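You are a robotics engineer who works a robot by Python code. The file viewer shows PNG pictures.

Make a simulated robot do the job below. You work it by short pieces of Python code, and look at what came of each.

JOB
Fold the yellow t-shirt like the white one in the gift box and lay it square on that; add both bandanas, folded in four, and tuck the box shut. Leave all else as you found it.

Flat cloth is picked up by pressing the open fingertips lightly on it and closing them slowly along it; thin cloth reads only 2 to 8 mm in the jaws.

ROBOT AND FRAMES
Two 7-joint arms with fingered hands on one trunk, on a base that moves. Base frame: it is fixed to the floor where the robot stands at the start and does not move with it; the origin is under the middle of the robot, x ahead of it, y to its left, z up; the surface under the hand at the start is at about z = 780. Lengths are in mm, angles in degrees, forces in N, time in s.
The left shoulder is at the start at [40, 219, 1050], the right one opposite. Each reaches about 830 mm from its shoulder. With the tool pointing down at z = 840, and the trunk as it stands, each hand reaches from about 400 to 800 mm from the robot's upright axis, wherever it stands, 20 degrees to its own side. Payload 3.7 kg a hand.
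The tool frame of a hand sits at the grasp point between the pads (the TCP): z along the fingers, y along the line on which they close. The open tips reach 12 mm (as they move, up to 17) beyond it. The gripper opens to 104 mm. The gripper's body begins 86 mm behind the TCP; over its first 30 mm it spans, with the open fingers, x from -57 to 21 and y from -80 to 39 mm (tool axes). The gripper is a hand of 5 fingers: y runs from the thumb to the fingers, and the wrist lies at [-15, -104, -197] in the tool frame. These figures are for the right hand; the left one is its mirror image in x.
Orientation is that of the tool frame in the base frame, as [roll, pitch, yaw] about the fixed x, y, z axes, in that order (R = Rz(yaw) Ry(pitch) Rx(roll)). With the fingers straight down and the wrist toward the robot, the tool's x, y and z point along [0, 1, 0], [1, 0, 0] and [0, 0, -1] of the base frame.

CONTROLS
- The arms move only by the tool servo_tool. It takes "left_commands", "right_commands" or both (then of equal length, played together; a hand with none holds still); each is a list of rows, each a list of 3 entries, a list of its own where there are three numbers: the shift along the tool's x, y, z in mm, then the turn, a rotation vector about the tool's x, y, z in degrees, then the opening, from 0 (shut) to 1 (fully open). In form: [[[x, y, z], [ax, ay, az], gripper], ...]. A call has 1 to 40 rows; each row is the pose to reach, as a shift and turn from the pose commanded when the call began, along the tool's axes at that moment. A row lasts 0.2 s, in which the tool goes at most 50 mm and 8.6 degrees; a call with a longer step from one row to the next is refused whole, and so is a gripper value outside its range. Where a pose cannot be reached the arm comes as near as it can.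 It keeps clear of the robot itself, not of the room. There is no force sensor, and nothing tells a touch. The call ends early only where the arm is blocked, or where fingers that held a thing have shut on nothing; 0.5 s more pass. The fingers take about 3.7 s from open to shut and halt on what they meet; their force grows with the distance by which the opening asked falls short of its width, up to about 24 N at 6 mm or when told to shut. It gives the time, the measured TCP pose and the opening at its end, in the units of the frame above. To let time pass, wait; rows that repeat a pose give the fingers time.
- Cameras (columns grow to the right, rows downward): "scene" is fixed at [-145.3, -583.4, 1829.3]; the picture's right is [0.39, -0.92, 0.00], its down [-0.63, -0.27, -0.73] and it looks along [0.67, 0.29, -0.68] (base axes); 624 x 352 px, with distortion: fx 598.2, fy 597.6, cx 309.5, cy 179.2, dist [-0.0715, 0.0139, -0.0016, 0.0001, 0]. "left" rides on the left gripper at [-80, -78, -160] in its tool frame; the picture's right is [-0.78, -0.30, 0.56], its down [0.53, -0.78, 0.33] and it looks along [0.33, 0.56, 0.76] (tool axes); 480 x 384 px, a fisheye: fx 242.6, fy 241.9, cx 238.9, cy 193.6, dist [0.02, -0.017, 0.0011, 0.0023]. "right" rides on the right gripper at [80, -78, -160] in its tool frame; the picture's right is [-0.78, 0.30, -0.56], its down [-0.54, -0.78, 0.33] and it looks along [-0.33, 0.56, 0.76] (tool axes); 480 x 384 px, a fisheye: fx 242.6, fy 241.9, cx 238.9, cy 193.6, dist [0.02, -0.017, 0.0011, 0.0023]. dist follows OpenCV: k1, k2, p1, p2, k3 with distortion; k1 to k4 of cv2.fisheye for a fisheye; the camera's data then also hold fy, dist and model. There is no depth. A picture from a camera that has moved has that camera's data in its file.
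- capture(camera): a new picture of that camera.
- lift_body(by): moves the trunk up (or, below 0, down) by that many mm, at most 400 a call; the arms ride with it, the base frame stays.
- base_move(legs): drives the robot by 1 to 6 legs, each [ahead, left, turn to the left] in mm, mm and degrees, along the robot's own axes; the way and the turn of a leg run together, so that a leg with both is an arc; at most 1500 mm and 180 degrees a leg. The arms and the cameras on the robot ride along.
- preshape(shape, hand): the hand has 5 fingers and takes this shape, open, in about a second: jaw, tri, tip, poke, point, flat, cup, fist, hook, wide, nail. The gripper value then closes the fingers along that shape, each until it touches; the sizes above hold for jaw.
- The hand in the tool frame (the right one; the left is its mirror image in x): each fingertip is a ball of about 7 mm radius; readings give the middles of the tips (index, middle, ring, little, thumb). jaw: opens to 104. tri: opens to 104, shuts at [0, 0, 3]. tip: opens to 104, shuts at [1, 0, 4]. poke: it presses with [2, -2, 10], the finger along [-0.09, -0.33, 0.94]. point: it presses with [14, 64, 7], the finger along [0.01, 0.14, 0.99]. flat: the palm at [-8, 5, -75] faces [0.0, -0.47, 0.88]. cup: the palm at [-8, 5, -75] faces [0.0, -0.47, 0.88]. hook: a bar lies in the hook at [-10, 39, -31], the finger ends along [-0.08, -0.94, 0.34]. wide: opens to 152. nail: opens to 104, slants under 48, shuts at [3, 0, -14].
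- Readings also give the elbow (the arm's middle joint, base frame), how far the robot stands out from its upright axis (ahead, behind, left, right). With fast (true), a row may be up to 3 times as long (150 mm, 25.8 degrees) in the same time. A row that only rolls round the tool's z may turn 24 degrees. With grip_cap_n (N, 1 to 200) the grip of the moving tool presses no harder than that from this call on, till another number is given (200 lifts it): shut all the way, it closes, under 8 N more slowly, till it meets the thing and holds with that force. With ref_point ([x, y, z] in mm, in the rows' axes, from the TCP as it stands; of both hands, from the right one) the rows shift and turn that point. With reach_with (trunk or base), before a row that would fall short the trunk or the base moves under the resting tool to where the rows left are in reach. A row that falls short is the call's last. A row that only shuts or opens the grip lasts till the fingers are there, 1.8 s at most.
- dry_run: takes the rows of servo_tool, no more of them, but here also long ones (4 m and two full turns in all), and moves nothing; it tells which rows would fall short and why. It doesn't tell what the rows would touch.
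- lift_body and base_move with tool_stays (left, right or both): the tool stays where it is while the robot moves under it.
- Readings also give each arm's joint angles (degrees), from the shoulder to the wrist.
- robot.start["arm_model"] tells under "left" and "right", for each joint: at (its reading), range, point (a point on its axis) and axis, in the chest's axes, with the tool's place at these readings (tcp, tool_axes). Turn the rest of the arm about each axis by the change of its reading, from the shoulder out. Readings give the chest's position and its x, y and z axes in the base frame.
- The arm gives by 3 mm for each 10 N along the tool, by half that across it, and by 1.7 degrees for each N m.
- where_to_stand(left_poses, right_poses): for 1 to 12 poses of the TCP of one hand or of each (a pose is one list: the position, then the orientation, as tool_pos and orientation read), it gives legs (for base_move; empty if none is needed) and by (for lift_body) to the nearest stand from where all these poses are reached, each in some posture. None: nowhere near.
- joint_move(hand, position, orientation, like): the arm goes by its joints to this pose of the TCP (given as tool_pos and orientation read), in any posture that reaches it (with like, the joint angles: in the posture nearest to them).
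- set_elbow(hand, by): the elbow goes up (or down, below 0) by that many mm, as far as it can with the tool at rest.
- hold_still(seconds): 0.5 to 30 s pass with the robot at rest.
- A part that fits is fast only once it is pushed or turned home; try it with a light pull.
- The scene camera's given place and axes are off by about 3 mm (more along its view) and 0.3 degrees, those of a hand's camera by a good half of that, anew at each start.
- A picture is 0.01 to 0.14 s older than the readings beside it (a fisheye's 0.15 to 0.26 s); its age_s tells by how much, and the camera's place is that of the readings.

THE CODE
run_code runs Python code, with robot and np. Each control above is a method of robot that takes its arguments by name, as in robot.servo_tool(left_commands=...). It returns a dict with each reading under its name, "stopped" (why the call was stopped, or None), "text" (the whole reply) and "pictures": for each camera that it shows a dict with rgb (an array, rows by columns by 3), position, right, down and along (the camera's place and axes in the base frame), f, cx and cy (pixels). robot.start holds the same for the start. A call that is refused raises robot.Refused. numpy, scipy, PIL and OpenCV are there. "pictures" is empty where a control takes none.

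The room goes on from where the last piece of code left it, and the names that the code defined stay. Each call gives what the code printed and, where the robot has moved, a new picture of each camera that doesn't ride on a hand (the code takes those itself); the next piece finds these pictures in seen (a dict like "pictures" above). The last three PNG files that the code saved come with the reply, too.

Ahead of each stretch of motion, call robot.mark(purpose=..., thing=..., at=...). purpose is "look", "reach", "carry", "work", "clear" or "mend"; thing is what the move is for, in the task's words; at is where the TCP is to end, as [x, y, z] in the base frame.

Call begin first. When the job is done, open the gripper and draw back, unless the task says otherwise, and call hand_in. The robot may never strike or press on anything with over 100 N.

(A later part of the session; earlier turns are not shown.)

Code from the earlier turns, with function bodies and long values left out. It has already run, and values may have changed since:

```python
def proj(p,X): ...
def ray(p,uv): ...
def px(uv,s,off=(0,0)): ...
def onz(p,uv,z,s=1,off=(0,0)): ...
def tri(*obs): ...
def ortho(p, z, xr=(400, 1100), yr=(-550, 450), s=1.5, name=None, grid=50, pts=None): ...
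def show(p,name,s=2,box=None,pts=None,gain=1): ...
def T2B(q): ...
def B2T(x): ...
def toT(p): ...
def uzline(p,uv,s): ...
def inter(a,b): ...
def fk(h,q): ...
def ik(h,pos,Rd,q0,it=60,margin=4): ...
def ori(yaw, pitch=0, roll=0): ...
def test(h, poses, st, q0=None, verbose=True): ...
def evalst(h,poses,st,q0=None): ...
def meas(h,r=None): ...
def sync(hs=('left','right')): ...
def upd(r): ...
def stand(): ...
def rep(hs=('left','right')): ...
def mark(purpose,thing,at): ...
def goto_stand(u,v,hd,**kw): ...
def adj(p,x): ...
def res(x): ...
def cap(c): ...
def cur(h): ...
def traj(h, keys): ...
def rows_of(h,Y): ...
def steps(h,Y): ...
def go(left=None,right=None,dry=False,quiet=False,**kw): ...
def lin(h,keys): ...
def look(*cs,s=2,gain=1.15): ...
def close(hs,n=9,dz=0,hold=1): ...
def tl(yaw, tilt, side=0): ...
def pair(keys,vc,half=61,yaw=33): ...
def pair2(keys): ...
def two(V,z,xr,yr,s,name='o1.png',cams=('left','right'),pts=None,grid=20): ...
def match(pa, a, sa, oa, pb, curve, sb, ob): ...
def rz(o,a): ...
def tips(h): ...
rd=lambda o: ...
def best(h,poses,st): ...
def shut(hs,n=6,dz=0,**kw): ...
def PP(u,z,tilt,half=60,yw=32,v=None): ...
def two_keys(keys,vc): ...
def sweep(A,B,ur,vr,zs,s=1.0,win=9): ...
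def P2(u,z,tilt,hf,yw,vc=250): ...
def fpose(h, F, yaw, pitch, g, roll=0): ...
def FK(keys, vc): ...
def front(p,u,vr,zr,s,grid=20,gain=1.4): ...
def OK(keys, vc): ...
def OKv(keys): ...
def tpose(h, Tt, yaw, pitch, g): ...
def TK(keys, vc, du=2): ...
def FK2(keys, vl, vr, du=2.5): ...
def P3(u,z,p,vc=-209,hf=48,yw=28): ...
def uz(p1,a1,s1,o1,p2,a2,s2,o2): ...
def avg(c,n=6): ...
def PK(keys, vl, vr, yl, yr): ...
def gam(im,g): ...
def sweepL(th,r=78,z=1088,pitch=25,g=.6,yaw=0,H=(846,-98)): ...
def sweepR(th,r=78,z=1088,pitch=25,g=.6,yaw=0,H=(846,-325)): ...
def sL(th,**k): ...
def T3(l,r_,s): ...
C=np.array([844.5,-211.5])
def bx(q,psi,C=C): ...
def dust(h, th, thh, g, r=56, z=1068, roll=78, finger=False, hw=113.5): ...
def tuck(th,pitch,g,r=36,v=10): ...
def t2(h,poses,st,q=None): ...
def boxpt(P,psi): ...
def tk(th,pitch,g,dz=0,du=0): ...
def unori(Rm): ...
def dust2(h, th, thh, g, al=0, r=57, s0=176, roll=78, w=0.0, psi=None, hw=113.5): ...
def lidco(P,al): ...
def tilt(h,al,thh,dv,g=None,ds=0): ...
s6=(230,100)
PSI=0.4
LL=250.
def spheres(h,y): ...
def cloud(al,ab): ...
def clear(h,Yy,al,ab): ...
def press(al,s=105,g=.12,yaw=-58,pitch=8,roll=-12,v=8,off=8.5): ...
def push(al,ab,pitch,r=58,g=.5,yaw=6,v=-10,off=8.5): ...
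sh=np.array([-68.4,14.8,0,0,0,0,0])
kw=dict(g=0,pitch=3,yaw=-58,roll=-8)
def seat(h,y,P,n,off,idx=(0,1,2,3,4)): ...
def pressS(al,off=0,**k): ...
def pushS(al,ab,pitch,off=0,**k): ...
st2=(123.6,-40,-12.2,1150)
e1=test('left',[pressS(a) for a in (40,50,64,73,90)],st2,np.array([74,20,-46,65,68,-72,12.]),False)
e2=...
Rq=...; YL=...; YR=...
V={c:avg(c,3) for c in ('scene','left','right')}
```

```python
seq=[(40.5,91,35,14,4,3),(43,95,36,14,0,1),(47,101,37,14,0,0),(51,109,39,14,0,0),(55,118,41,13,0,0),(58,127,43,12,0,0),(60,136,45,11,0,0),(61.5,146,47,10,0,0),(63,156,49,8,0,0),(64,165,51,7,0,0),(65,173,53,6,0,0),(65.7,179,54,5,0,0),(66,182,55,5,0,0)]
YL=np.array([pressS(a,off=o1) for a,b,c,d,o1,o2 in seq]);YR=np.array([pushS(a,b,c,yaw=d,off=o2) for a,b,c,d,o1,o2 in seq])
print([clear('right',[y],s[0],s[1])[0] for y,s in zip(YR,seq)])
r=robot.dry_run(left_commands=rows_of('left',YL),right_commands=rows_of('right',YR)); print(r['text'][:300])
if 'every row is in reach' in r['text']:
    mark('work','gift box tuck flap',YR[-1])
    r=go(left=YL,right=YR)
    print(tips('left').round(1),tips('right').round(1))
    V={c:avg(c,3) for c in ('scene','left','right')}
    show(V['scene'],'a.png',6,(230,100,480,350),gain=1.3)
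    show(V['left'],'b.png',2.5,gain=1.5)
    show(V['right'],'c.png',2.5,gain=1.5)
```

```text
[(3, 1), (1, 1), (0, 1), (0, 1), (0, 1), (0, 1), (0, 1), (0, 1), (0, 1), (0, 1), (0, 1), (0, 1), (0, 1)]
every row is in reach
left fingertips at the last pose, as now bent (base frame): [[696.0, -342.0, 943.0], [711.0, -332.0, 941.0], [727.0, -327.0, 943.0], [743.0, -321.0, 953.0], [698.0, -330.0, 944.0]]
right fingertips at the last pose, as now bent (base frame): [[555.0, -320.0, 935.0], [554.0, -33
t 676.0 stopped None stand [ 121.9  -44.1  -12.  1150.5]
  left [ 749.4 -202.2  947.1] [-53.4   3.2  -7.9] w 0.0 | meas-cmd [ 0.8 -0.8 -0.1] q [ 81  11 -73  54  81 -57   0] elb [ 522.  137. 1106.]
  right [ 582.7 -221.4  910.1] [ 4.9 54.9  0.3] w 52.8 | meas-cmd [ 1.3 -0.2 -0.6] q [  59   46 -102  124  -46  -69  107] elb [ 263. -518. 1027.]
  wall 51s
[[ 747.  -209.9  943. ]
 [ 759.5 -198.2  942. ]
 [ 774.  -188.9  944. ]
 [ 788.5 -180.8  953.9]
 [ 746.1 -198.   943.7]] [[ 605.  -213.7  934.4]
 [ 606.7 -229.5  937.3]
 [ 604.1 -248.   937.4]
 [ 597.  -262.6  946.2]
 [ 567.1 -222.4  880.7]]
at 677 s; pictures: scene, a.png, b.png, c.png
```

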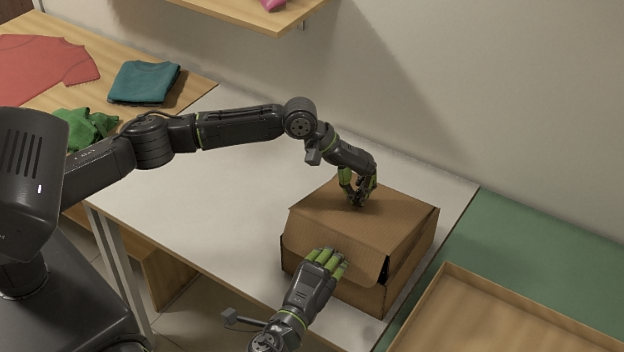

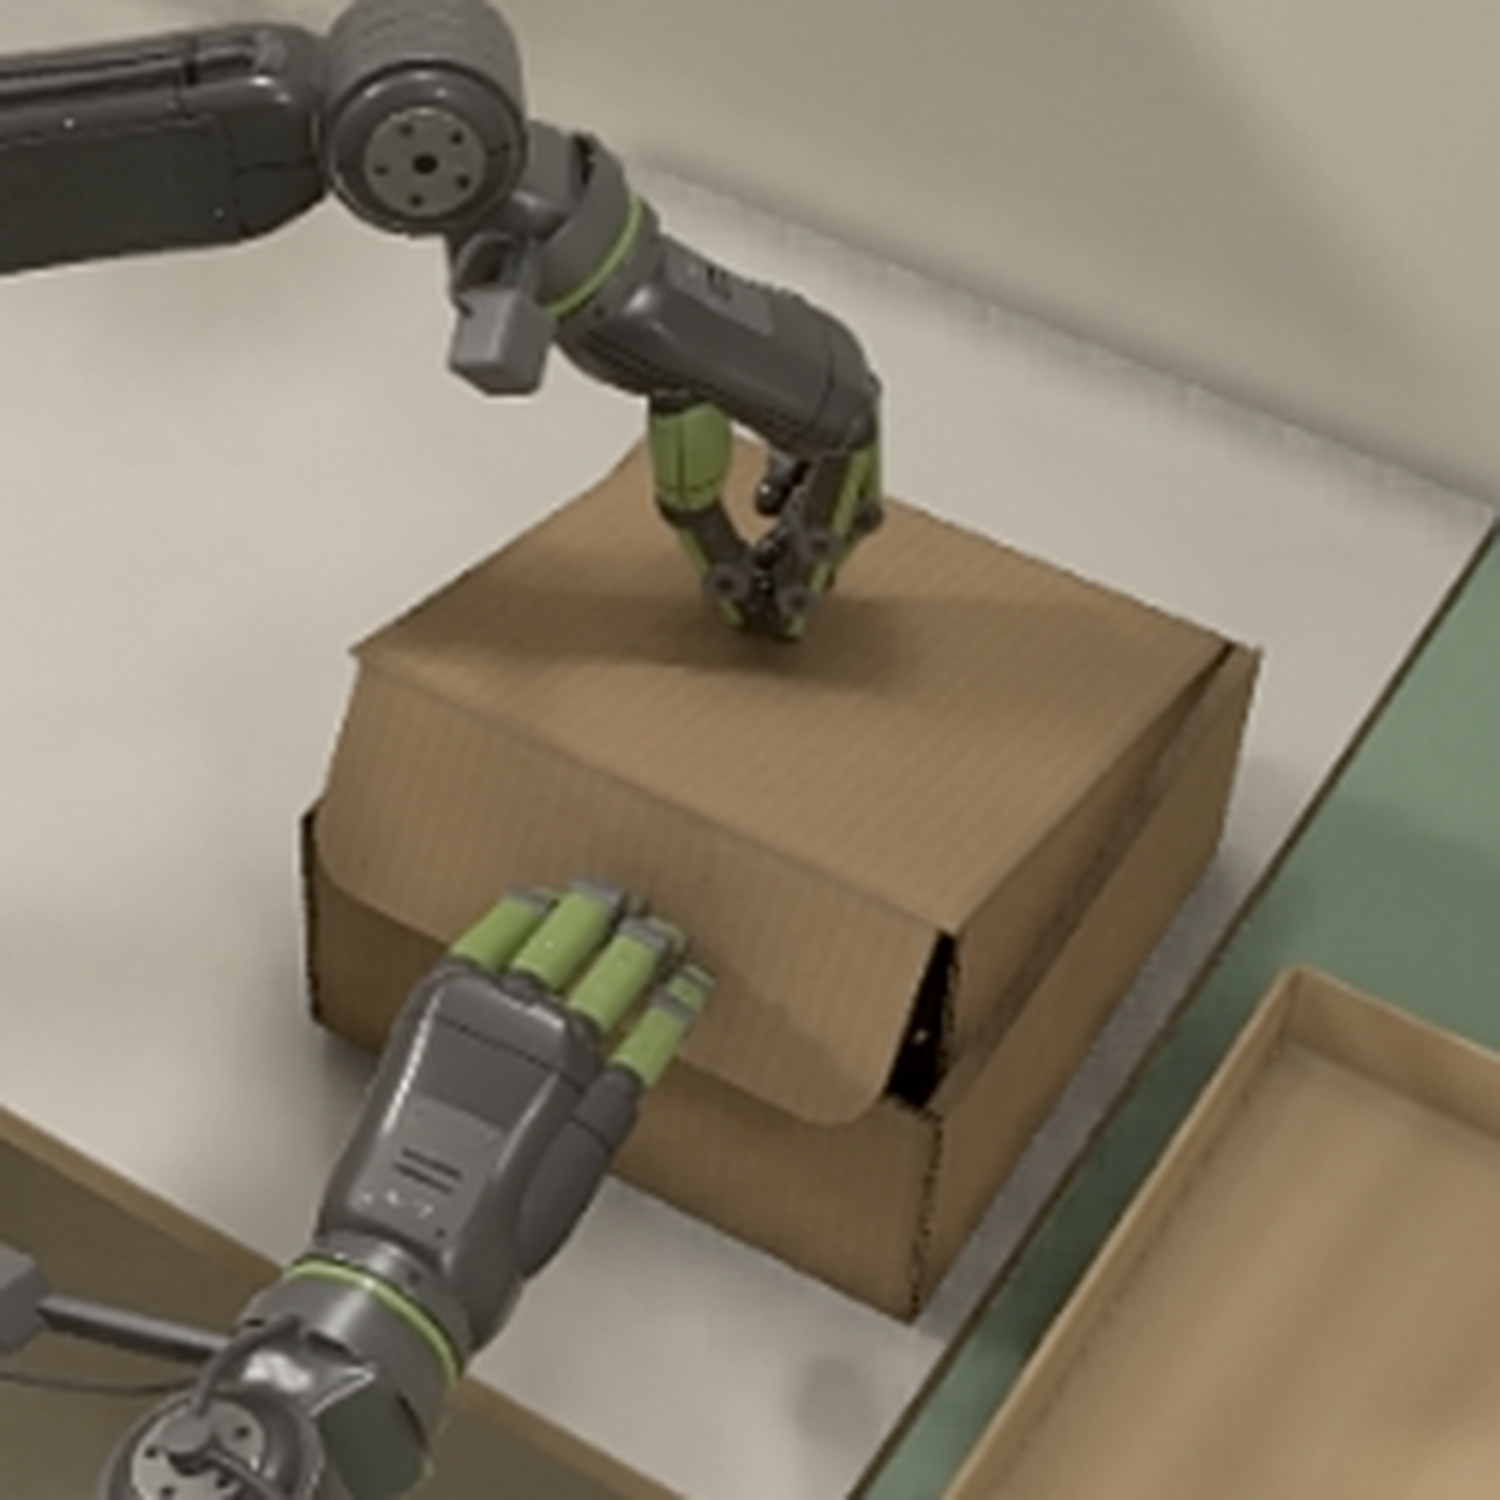

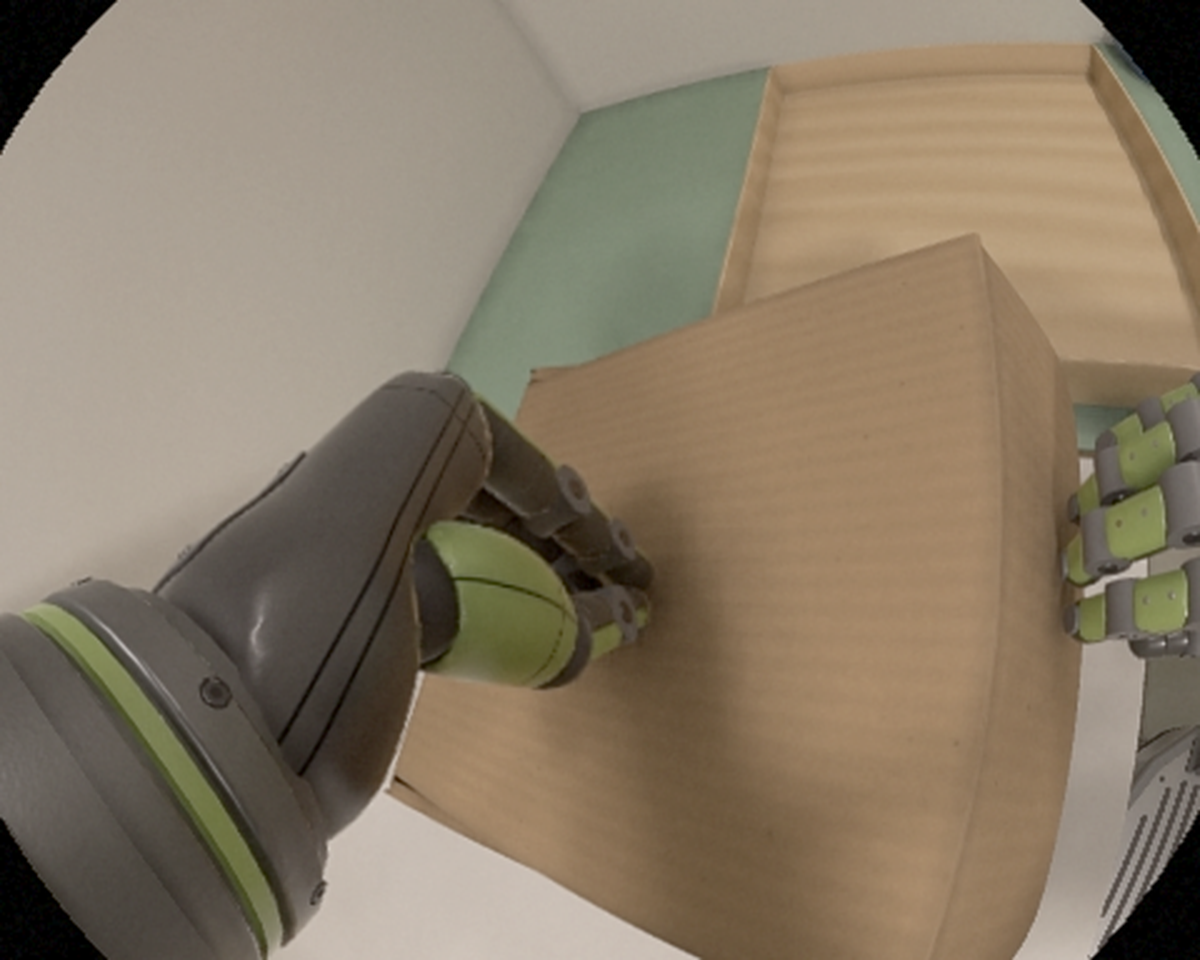

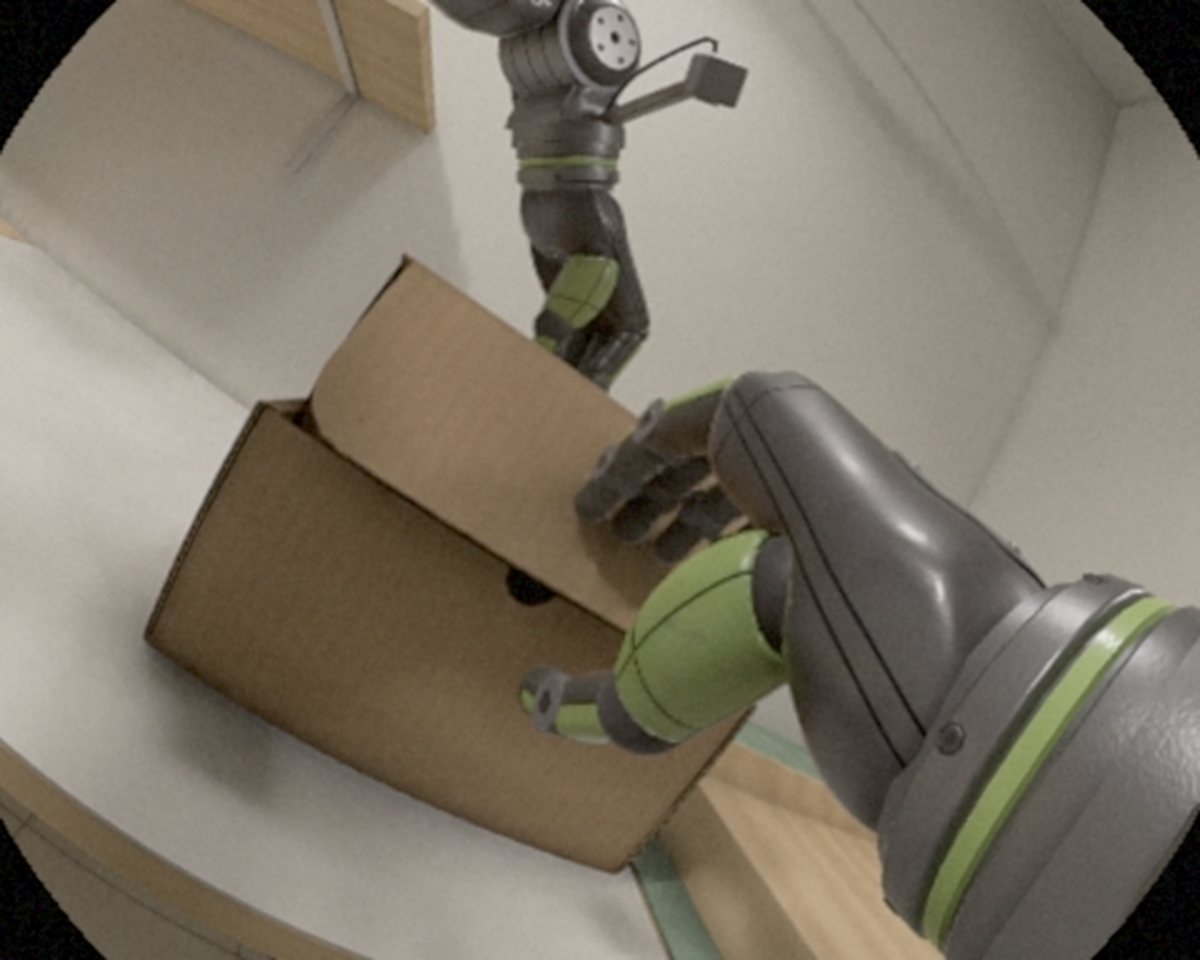

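```python
print('lid TL',tri((V['right'],(406,256),2.5),(V['scene'],(350,651),6,s6)),'TR',tri((V['left'],(976,234),2.5),(V['scene'],(957,934),6,s6)))
print('FL',tri((V['right'],(260,402),2.5),(V['scene'],(302,817),6,s6)),'FL bottom',tri((V['right'],(145,637),2.5),(V['scene'],(316,1020),6,s6)))
print('FR',onz(V['scene'],(937,1110),893,6,s6),'FR bottom',tri((V['right'],(620,872),2.5),(V['scene'],(912,1326),6,s6)))
print('rear L',onz(V['left'],(387,791),893,2.5),'rear R',tri((V['left'],(531,369),2.5),(V['scene'],(1262,650),6,s6)))
# tuck flap's lower edge: rays of two cameras, same v
def onv(p,uv,v,s=1,off=(0,0)):
    r_=ray(p,px(uv,s,off)); return p['position']+r_*(v-p['position'][1])/r_[1]
from scipy.optimize import least_squares
E=[(V['right'],(345,456),2.5,(0,0)),(V['right'],(430,511),2.5,(0,0)),(V['right'],(560,594),2.5,(0,0)),(V['scene'],(385,915),6,s6),(V['scene'],(440,943),6,s6),(V['scene'],(700,1068),6,s6),(V['scene'],(800,1118),6,s6)]
def fitline(E,x0):
    def f(x):
        d=np.array([-np.sin(x[2]),np.cos(x[2]),0]); P=np.array([x[0],-218,x[1]]); o=[]
        for p_,uv,s,off in E:
            r_=ray(p_,px(uv,s,off)); n=np.cross(r_,d); o.append((P-p_['position'])@n/np.linalg.norm(n))
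        return o
    q=least_squares(f,x0); return q.x[:2].round(1),round(np.degrees(q.x[2]),1),np.round(q.fun,1)
print('tuck edge',fitline(E,[605,900,0]))
```

```text
lid TL (array([ 634.5, -106.4,  972.9]), [2.7, 2.7]) TR (array([ 640.7, -332.5,  966.7]), [1.5, 1.5])
FL (array([619. , -94.8, 897.6]), [2.8, 2.8]) FL bottom (array([621. , -95.1, 785.3]), [3.3, 3.3])
FR [ 631.90118276 -339.07123003  893.        ] FR bottom (array([ 628.7, -342.3,  783.5]), [3.9, 3.9])
rear L [869.03448362 -92.04049382 893.        ] rear R (array([ 882.3, -339.2,  888.5]), [1.7, 1.7])
tuck edge (array([595.2, 904.5]), np.float64(1.3), array([-0.1, -0.3,  0.4, -0.1,  0.2, -0.3,  0.1]))
at 677 s; pictures: none, as the robot has not moved
```

```python
C[:]=[876.5,-216.5]; PSI=2.2
for kw in (dict(yaw=-40,pitch=22,roll=0,v=28),dict(yaw=-35,pitch=20,roll=0,v=28),dict(yaw=-30,pitch=20,roll=0,v=28),dict(yaw=-30,pitch=25,roll=0,v=28),dict(yaw=-45,pitch=15,roll=15,v=28),dict(yaw=-35,pitch=20,roll=5,v=45)):
    y=pressS(72,s=12,**kw); print(kw,clear('left',[y],72,147),spheres('left',y)[0][[0,1,4]].round().tolist()); t2('left',[y],stand())
```

```text
{'yaw': -40, 'pitch': 22, 'roll': 0, 'v': 28} [(0, 4)] [[869.0, -189.0, 910.0], [879.0, -175.0, 910.0], [861.0, -175.0, 905.0]]
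l [ 866 -179  911  -38   22    0] err 0.1 [ 76   7 -75  39  63 -28  10] elb [ 512.  120. 1077.] wr [ 740.  -63. 1055.]
{'yaw': -35, 'pitch': 20, 'roll': 0, 'v': 28} [(0, 4)] [[869.0, -189.0, 910.0], [878.0, -174.0, 910.0], [860.0, -176.0, 906.0]]
l [ 865 -179  911  -33   20    0] err 0.2 [ 77   6 -78  40  55 -32  23] elb [ 513.  114. 1084.] wr [ 734.  -77. 1061.]
{'yaw': -30, 'pitch': 20, 'roll': 0, 'v': 28} [(0, 4)] [[869.0, -189.0, 910.0], [877.0, -174.0, 910.0], [859.0, -177.0, 906.0]]
l [ 865 -180  912  -28   20    0] err 0.0 [ 78   6 -81  42  46 -34  36] elb [ 513.  112. 1086.] wr [ 725.  -89. 1061.]
{'yaw': -30, 'pitch': 25, 'roll': 0, 'v': 28} [(0, 4)] [[869.0, -189.0, 911.0], [877.0, -174.0, 911.0], [860.0, -177.0, 906.0]]
l [ 865 -180  912  -28   25    0] err 0.0 [ 75   8 -79  47  34 -32  45] elb [ 511.  127. 1071.] wr [ 714.  -83. 1047.]
{'yaw': -45, 'pitch': 15, 'roll': 15, 'v': 28} [(0, 4)] [[868.0, -189.0, 907.0], [878.0, -176.0, 911.0], [860.0, -174.0, 906.0]]
l [ 865 -180  911  -43   15   15] err 0.2 [ 80   2 -83  36  54 -36  13] elb [ 510.   90. 1097.] wr [ 729. -104. 1071.]
{'yaw': -35, 'pitch': 20, 'roll': 5, 'v': 45} [(1, 4)] [[868.0, -172.0, 910.0], [877.0, -157.0, 911.0], [859.0, -159.0, 906.0]]
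l [ 864 -163  912  -33   20    5] err 0.2 [ 77   9 -81  46  46 -35  32] elb [ 515.  131. 1085.] wr [ 723.  -75. 1062.]
at 677 s; pictures: none, as the robot has not moved
```

```python
kwp=dict(yaw=-36,pitch=18,roll=5,v=22,s=13)
La=pressS(72,off=9,**kwp); Lb=pressS(72,off=-6,**kwp)
KL=[(2,[766,-199,953,-51,5,-6,0]),(5,[832,-190,936,-40,13,1,0]),(7,La),(10,Lb)]
YL=traj('left',KL); print(clear('left',YL,72,147))
mark('mend','gift box',Lb)
r=go(left=YL); rep(('right',))
print(r['left_fingertips'],tips('left').round(1),tips('right').round(1))
V={c:avg(c,3) for c in ('scene','left','right')}
show(V['scene'],'a.png',6,(230,100,480,350),gain=1.3)
show(V['left'],'b.png',2.5,gain=1.5)
show(V['right'],'c.png',2.5,gain=1.5)
```

```text
[(5, 4), (11, 4), (13, 4), (14, 4), (14, 4), (13, 4), (9, 4), (3, 4), (-3, 4), (-5, 4)]
t 679.0 stopped None stand [ 121.8  -44.1  -12.  1150.5]
  left [ 863.3 -186.1  907. ] [-34.   18.    4.7] w 0.0 | meas-cmd [ 1.  -0.4  1.1] q [ 78   5 -80  40  50 -35  26] elb [ 514.  103. 1087.]
  wall 40s
t 679.0 stopped None stand [ 121.8  -44.1  -12.  1150.5]
  right [ 582.3 -221.   910.4] [ 5.3 54.8  0.2] w 52.1 | meas-cmd [ 0.9  0.2 -0.3] q [  59   46 -102  124  -46  -69  107] elb [ 263. -518. 1027.]
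[[-6.0, 5.3, 4.3], [11.3, 2.6, 3.9], [27.9, 3.8, -0.5], [42.8, 6.5, -12.5], [1.7, -1.6, 1.7]] [[ 865.5 -194.4  904.1]
 [ 872.6 -178.4  905. ]
 [ 881.1 -164.6  910.8]
 [ 887.5 -152.3  924.2]
 [ 863.4 -184.   905. ]] [[ 604.6 -213.1  934.6]
 [ 605.5 -229.8  935.2]
 [ 603.9 -247.4  937.7]
 [ 596.8 -262.1  946.6]
 [ 566.6 -222.1  881. ]]
at 679 s; pictures: scene, a.png, b.png, c.png
```

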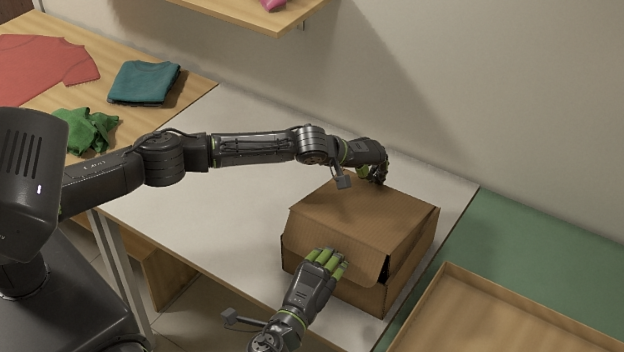

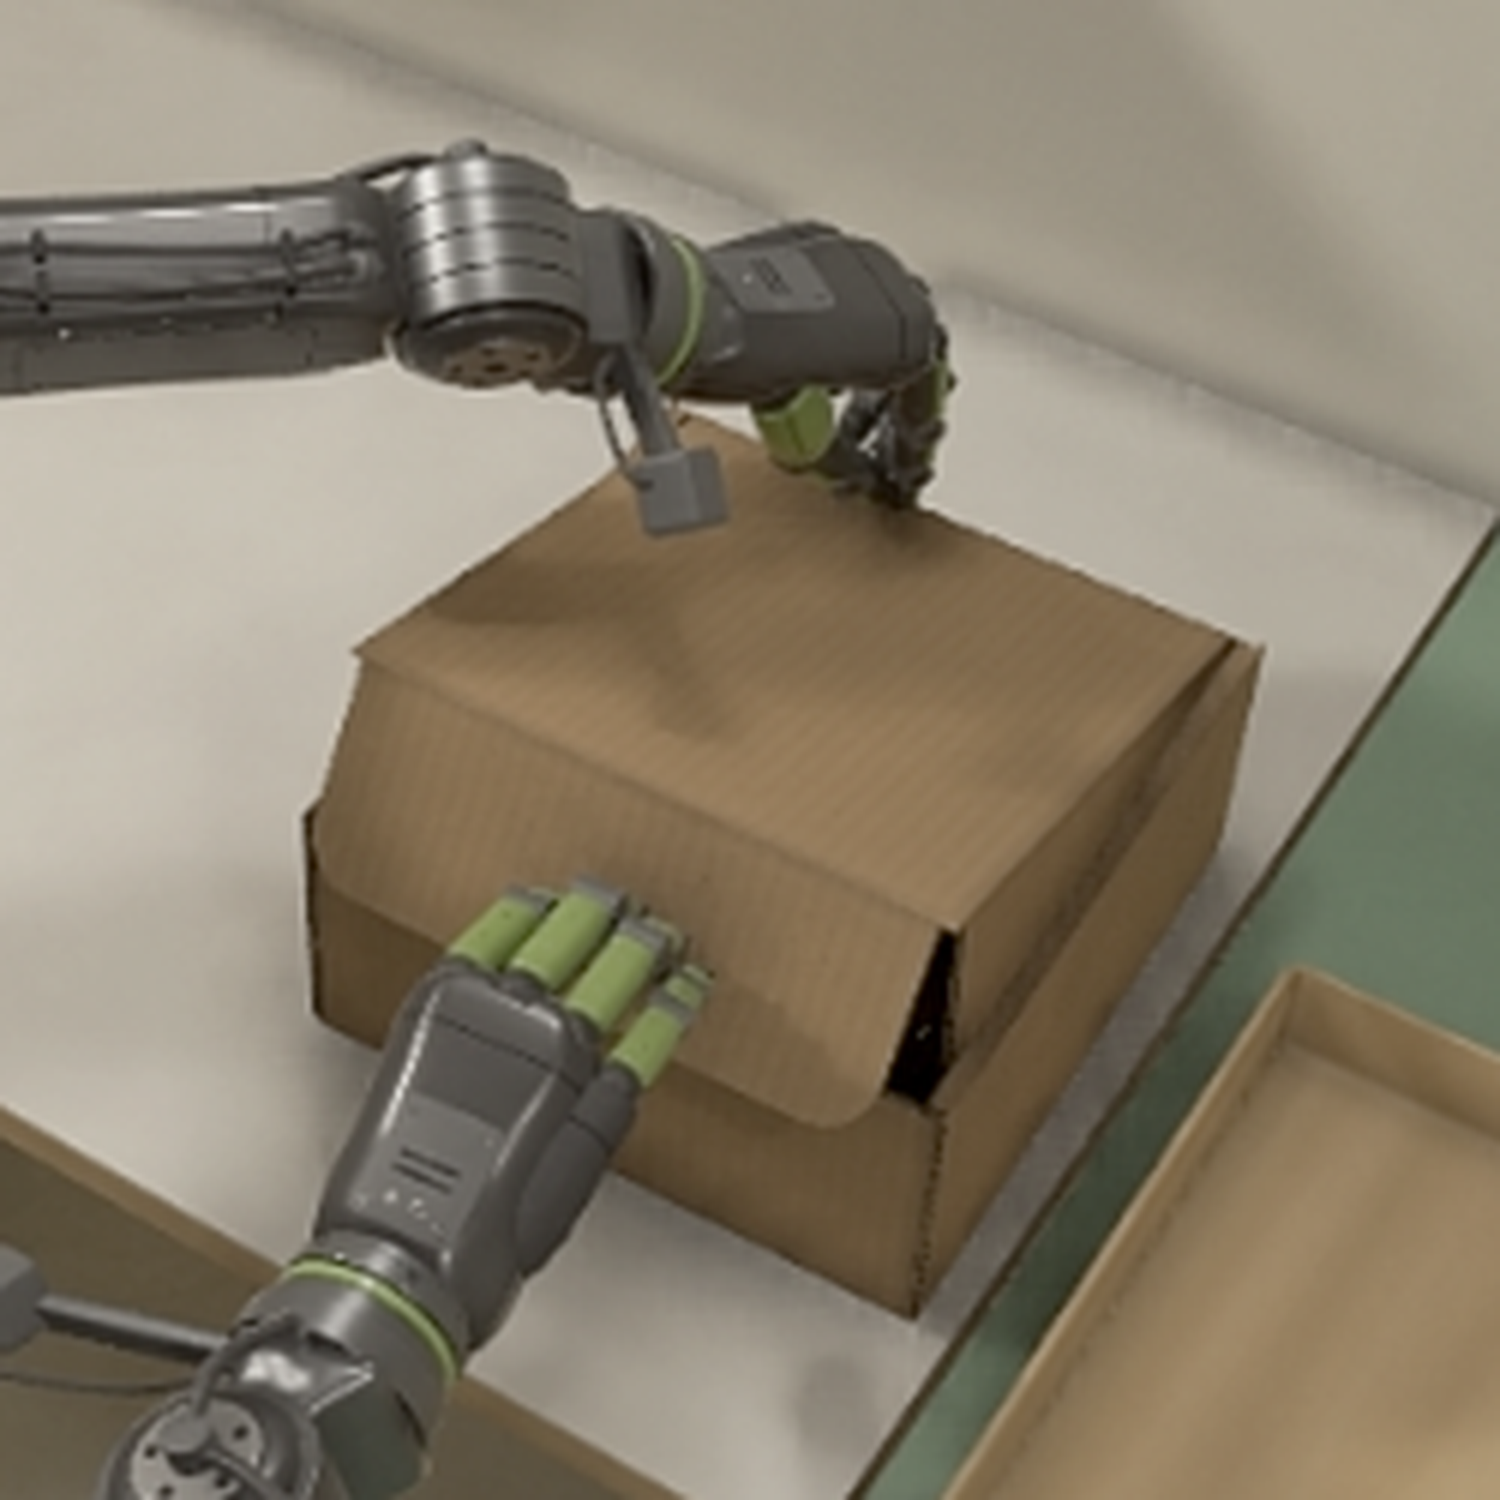

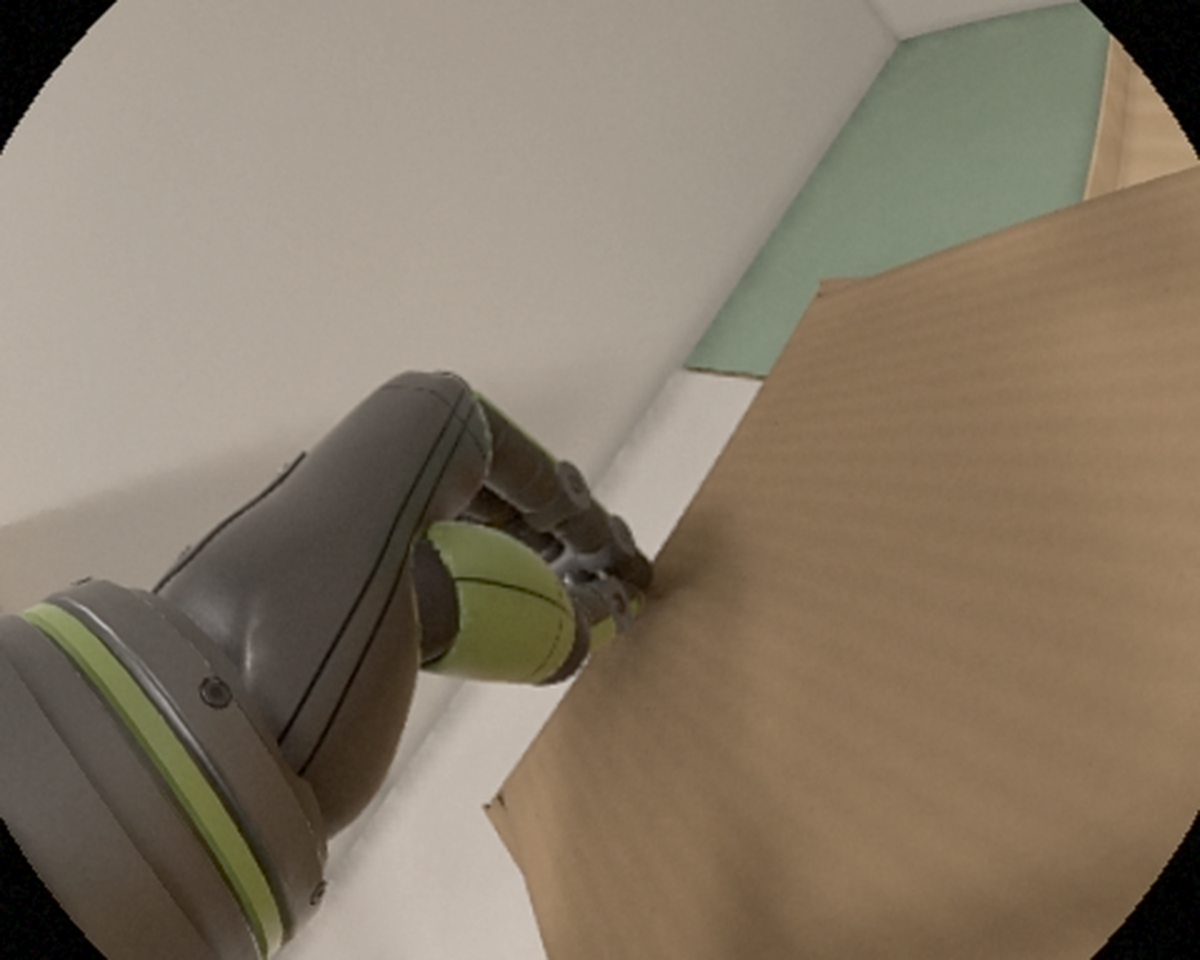

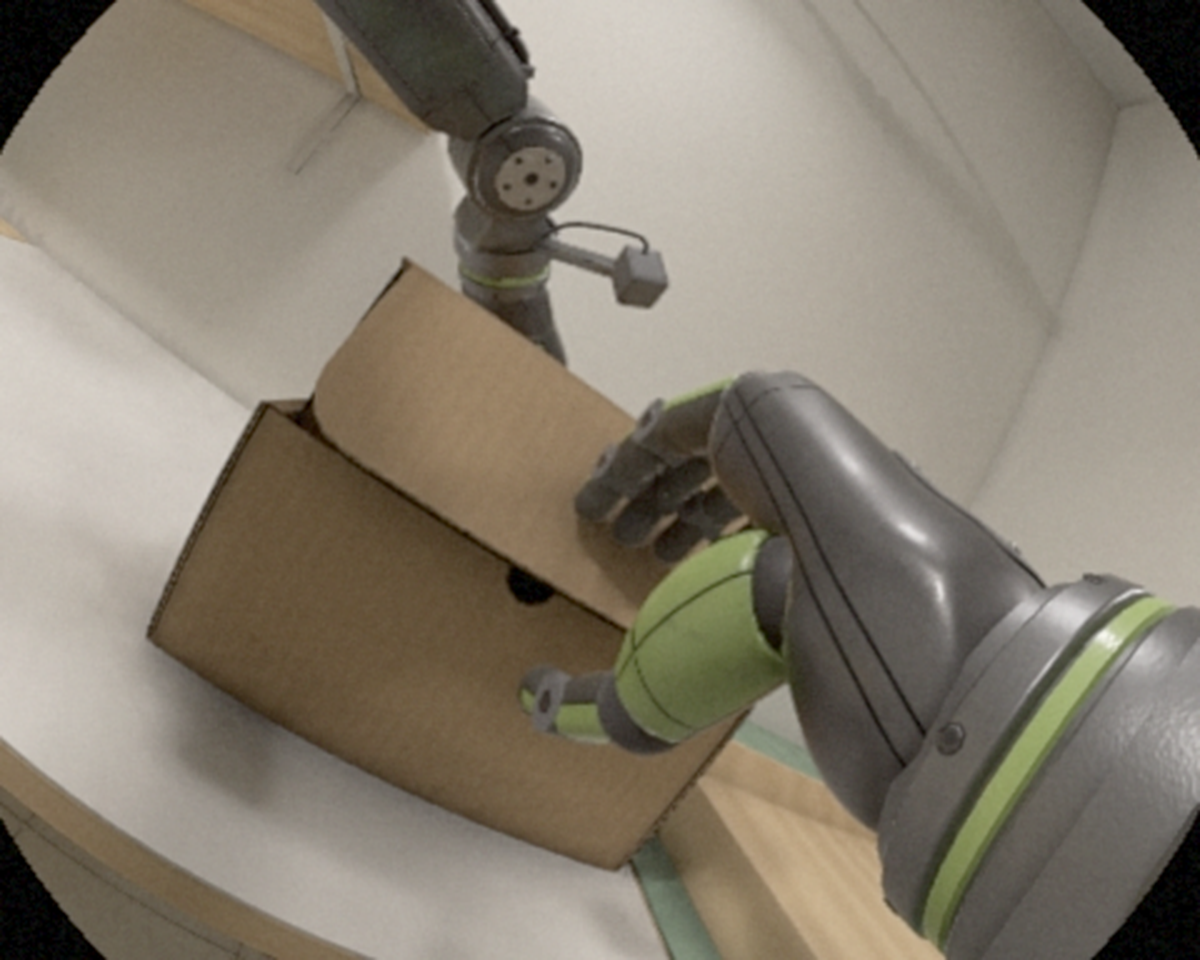

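```python
C[:]=[877.3,-216.5]
seq=[(72,147,46),(71.5,148,46),(70,153,45.5),(68.5,159,45),(67.5,166,44),(67,173,43),(66.8,179,42.5),(66.8,184,42)]
YR=np.array([pushS(a,b,55,yaw=3,r=r_,v=-4) for a,b,r_ in seq]); off=cur('right')-YR[0]; print(off.round(1))
off2=off.copy(); 
YR=YR+np.linspace(1,0,len(seq))[:,None]*off*[1,0,1,1,1,1,1]+off*[0,1,0,0,0,0,0]
Lc=cur('left'); Lc[2]-=4.5
YL=lin('left',[(2,Lc),(len(seq),Lc)])
print(YR.round(1)[:,:4])
mark('work','gift box tuck flap',YR[-1])
r=go(left=YL,right=YR)
print(r['left_fingertips'],tips('right').round(1))
V={c:avg(c,3) for c in ('scene','left','right')}
show(V['scene'],'a.png',6,(230,100,480,350),gain=1.3)
show(V['left'],'b.png',2.5,gain=1.5)
show(V['right'],'c.png',2.5,gain=1.5)
```

```text
[-3.2  0.7  0.1  0.2  0.  -0.   0. ]
[[ 581.4 -221.2  910.7    5.4]
 [ 583.1 -221.1  912.2    5.4]
 [ 589.1 -220.9  916.2    5.3]
 [ 596.  -220.7  920.     5.3]
 [ 603.3 -220.4  922.3    5.3]
 [ 609.8 -220.2  923.3    5.3]
 [ 615.  -220.   923.4    5.2]
 [ 619.2 -219.8  923.3    5.2]]
t 681.3 stopped None stand [ 121.8  -44.1  -12.  1150.3]
  left [ 864.1 -185.1  905.8] [-33.8  18.3   4.8] w 0.0 | meas-cmd [1.8 0.6 4.4] q [ 78   5 -82  39  51 -34  27] elb [ 514.  103. 1090.]
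  right [ 618.6 -220.1  923.3] [ 5.2 55.1  0. ] w 51.5 | meas-cmd [-0.6 -0.2  0. ] q [  63   44 -100  119  -42  -65  107] elb [ 283. -510. 1036.]
  wall 52s
[[-7.7, 4.1, 5.4], [10.3, 4.7, 3.1], [28.2, -0.1, 0.4], [42.5, 3.1, -11.7], [1.8, 0.2, -0.1]] [[ 640.8 -212.2  947.6]
 [ 641.6 -228.9  948.2]
 [ 639.9 -246.5  950.8]
 [ 632.7 -261.2  959.6]
 [ 603.  -221.2  893.8]]
at 681 s; pictures: scene, a.png, b.png, c.png
```

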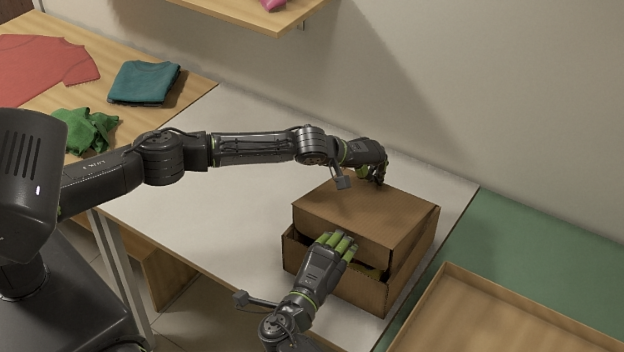

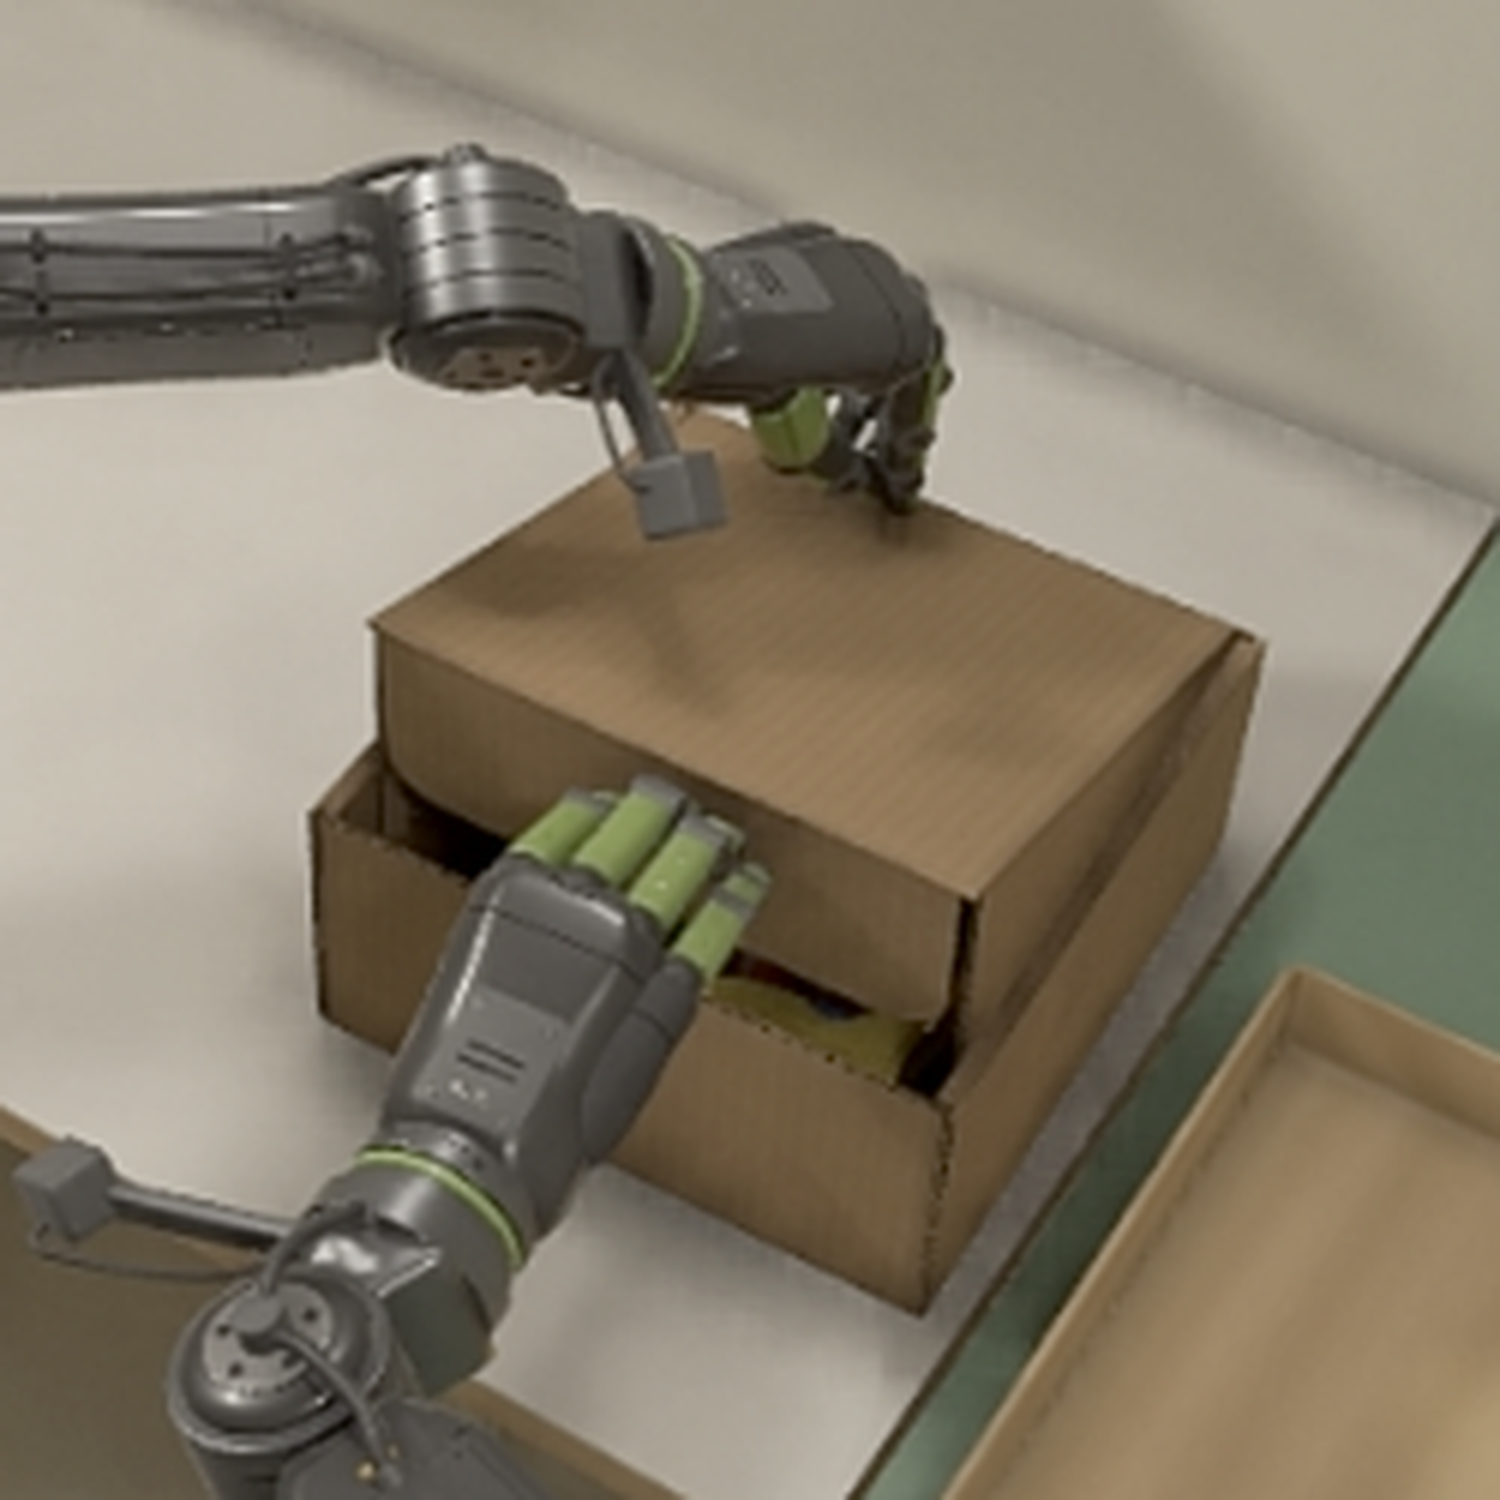

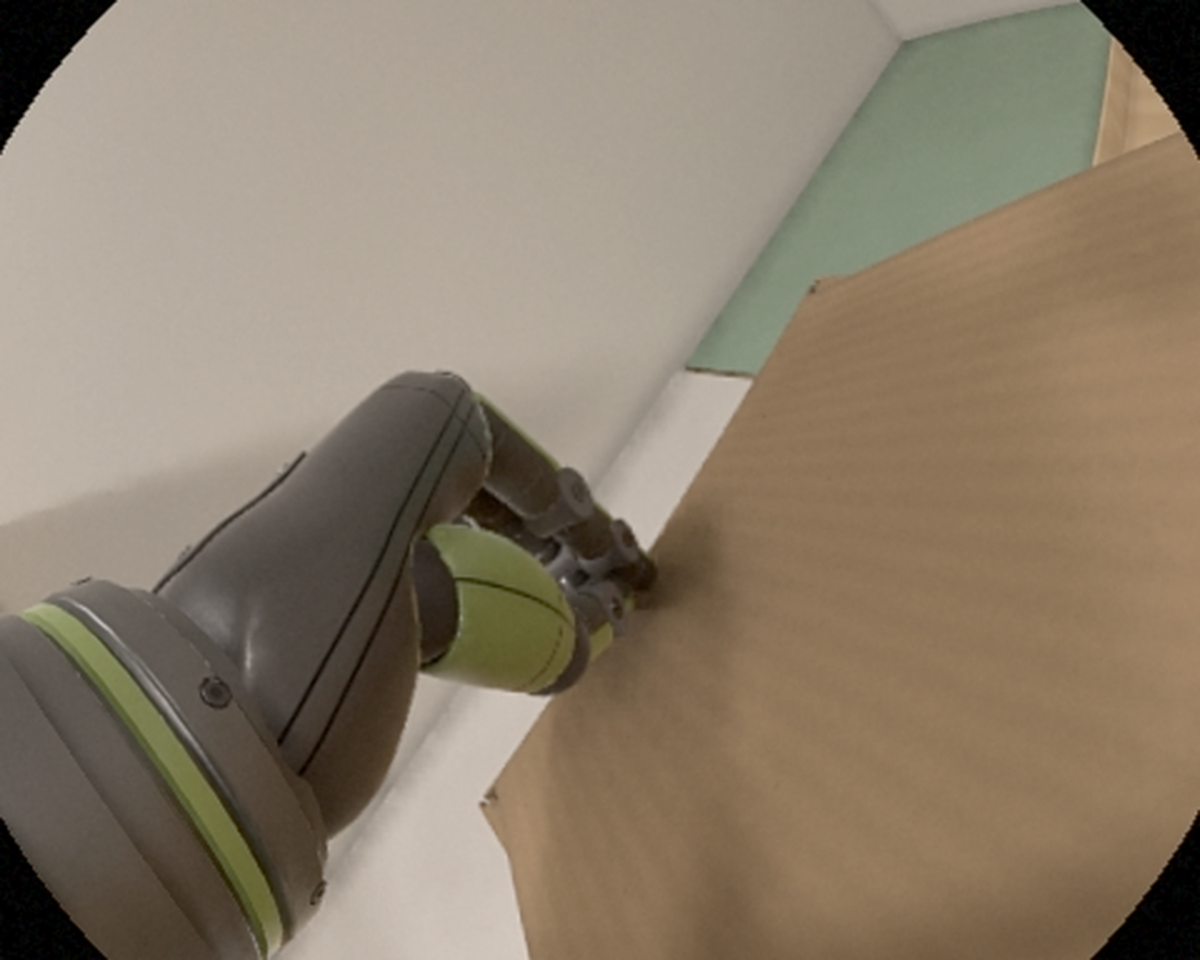

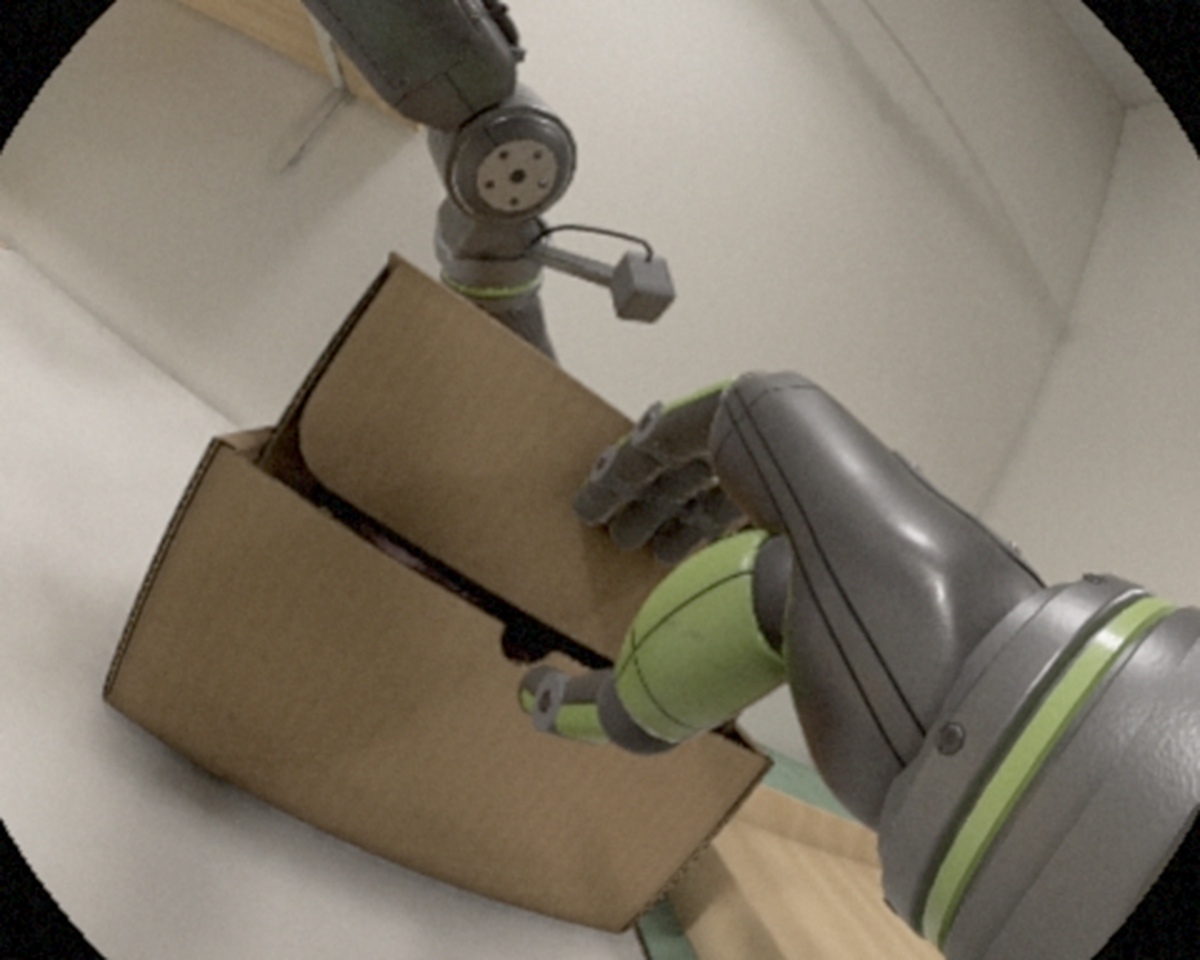

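```python
print('lid TL',tri((V['right'],(393,254),2.5),(V['scene'],(368,623),6,s6)),'TR',onz(V['scene'],(978,898),985,6,s6))
print('FL',tri((V['right'],(216,438),2.5),(V['scene'],(309,812),6,s6)),'FR',tri((V['right'],(772,763),2.5),(V['scene'],(950,1106),6,s6)))
E=[(V['right'],(335,492),2.5,(0,0)),(V['right'],(440,561),2.5,(0,0)),(V['right'],(590,650),2.5,(0,0)),(V['scene'],(440,808),6,s6),(V['scene'],(490,834),6,s6),(V['scene'],(760,953),6,s6),(V['scene'],(880,1013),6,s6)]
print('tuck edge',fitline(E,[645,905,0]))
E=[(V['right'],(290,487),2.5,(0,0)),(V['right'],(400,562),2.5,(0,0)),(V['right'],(490,616),2.5,(0,0)),(V['scene'],(380,837),6,s6),(V['scene'],(450,872),6,s6),(V['scene'],(760,1022),6,s6),(V['scene'],(880,1079),6,s6)]
print('front rim',fitline(E,[628,893,0]))
```

```text
lid TL (array([ 642.7, -107.9,  980.2]), [2.9, 2.9]) TR [ 644.1894561  -337.40995536  985.        ]
FL (array([620.6, -97.1, 900. ]), [2.4, 2.4]) FR (array([ 633.7, -342.3,  897.5]), [1.3, 1.3])
tuck edge (array([647.7, 902.1]), np.float64(1.9), array([-0.5,  0.1,  0.5, -0.2,  0.7, -0.9,  0.5]))
front rim (array([625.9, 900. ]), np.float64(0.9), array([-0.5,  0.3,  0.2, -0.1,  0.2,  0.1, -0.2]))
at 681 s; pictures: none, as the robot has not moved
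```

```python
c=cur('right')
def dR(du,dz,**k):
    y=c.copy(); y[0]+=du; y[2]+=dz; return y
KR=[(2,dR(-3,-8)),(4,dR(-8,-21)),(6,dR(-13,-33)),(9,dR(-34,-34))]
mark('work','gift box tuck flap',KR[-1][1])
r=go(right=KR); rep(('left',))
V={c_:avg(c_,3) for c_ in ('scene','left','right')}
show(V['scene'],'a.png',6,(230,100,480,350),gain=1.3)
show(V['right'],'c.png',2.5,gain=1.5)
```

```text
t 683.6 stopped None stand [ 121.9  -44.1  -12.  1149.4]
  right [ 587.2 -219.7  888.8] [ 5.2 54.7  0.2] w 52.5 | meas-cmd [ 2.   0.2 -0.5] q [  58   45 -104  120  -49  -68  110] elb [ 267. -512. 1018.]
  wall 36s
t 683.6 stopped None stand [ 121.9  -44.1  -12.  1149.4]
  left [ 863.7 -186.2  904.3] [-33.8  18.2   4.8] w 0.0 | meas-cmd [ 1.4 -0.5  2.9] q [ 78   5 -82  40  51 -34  27] elb [ 515.  104. 1089.]
at 684 s; pictures: scene, a.png, c.png
```

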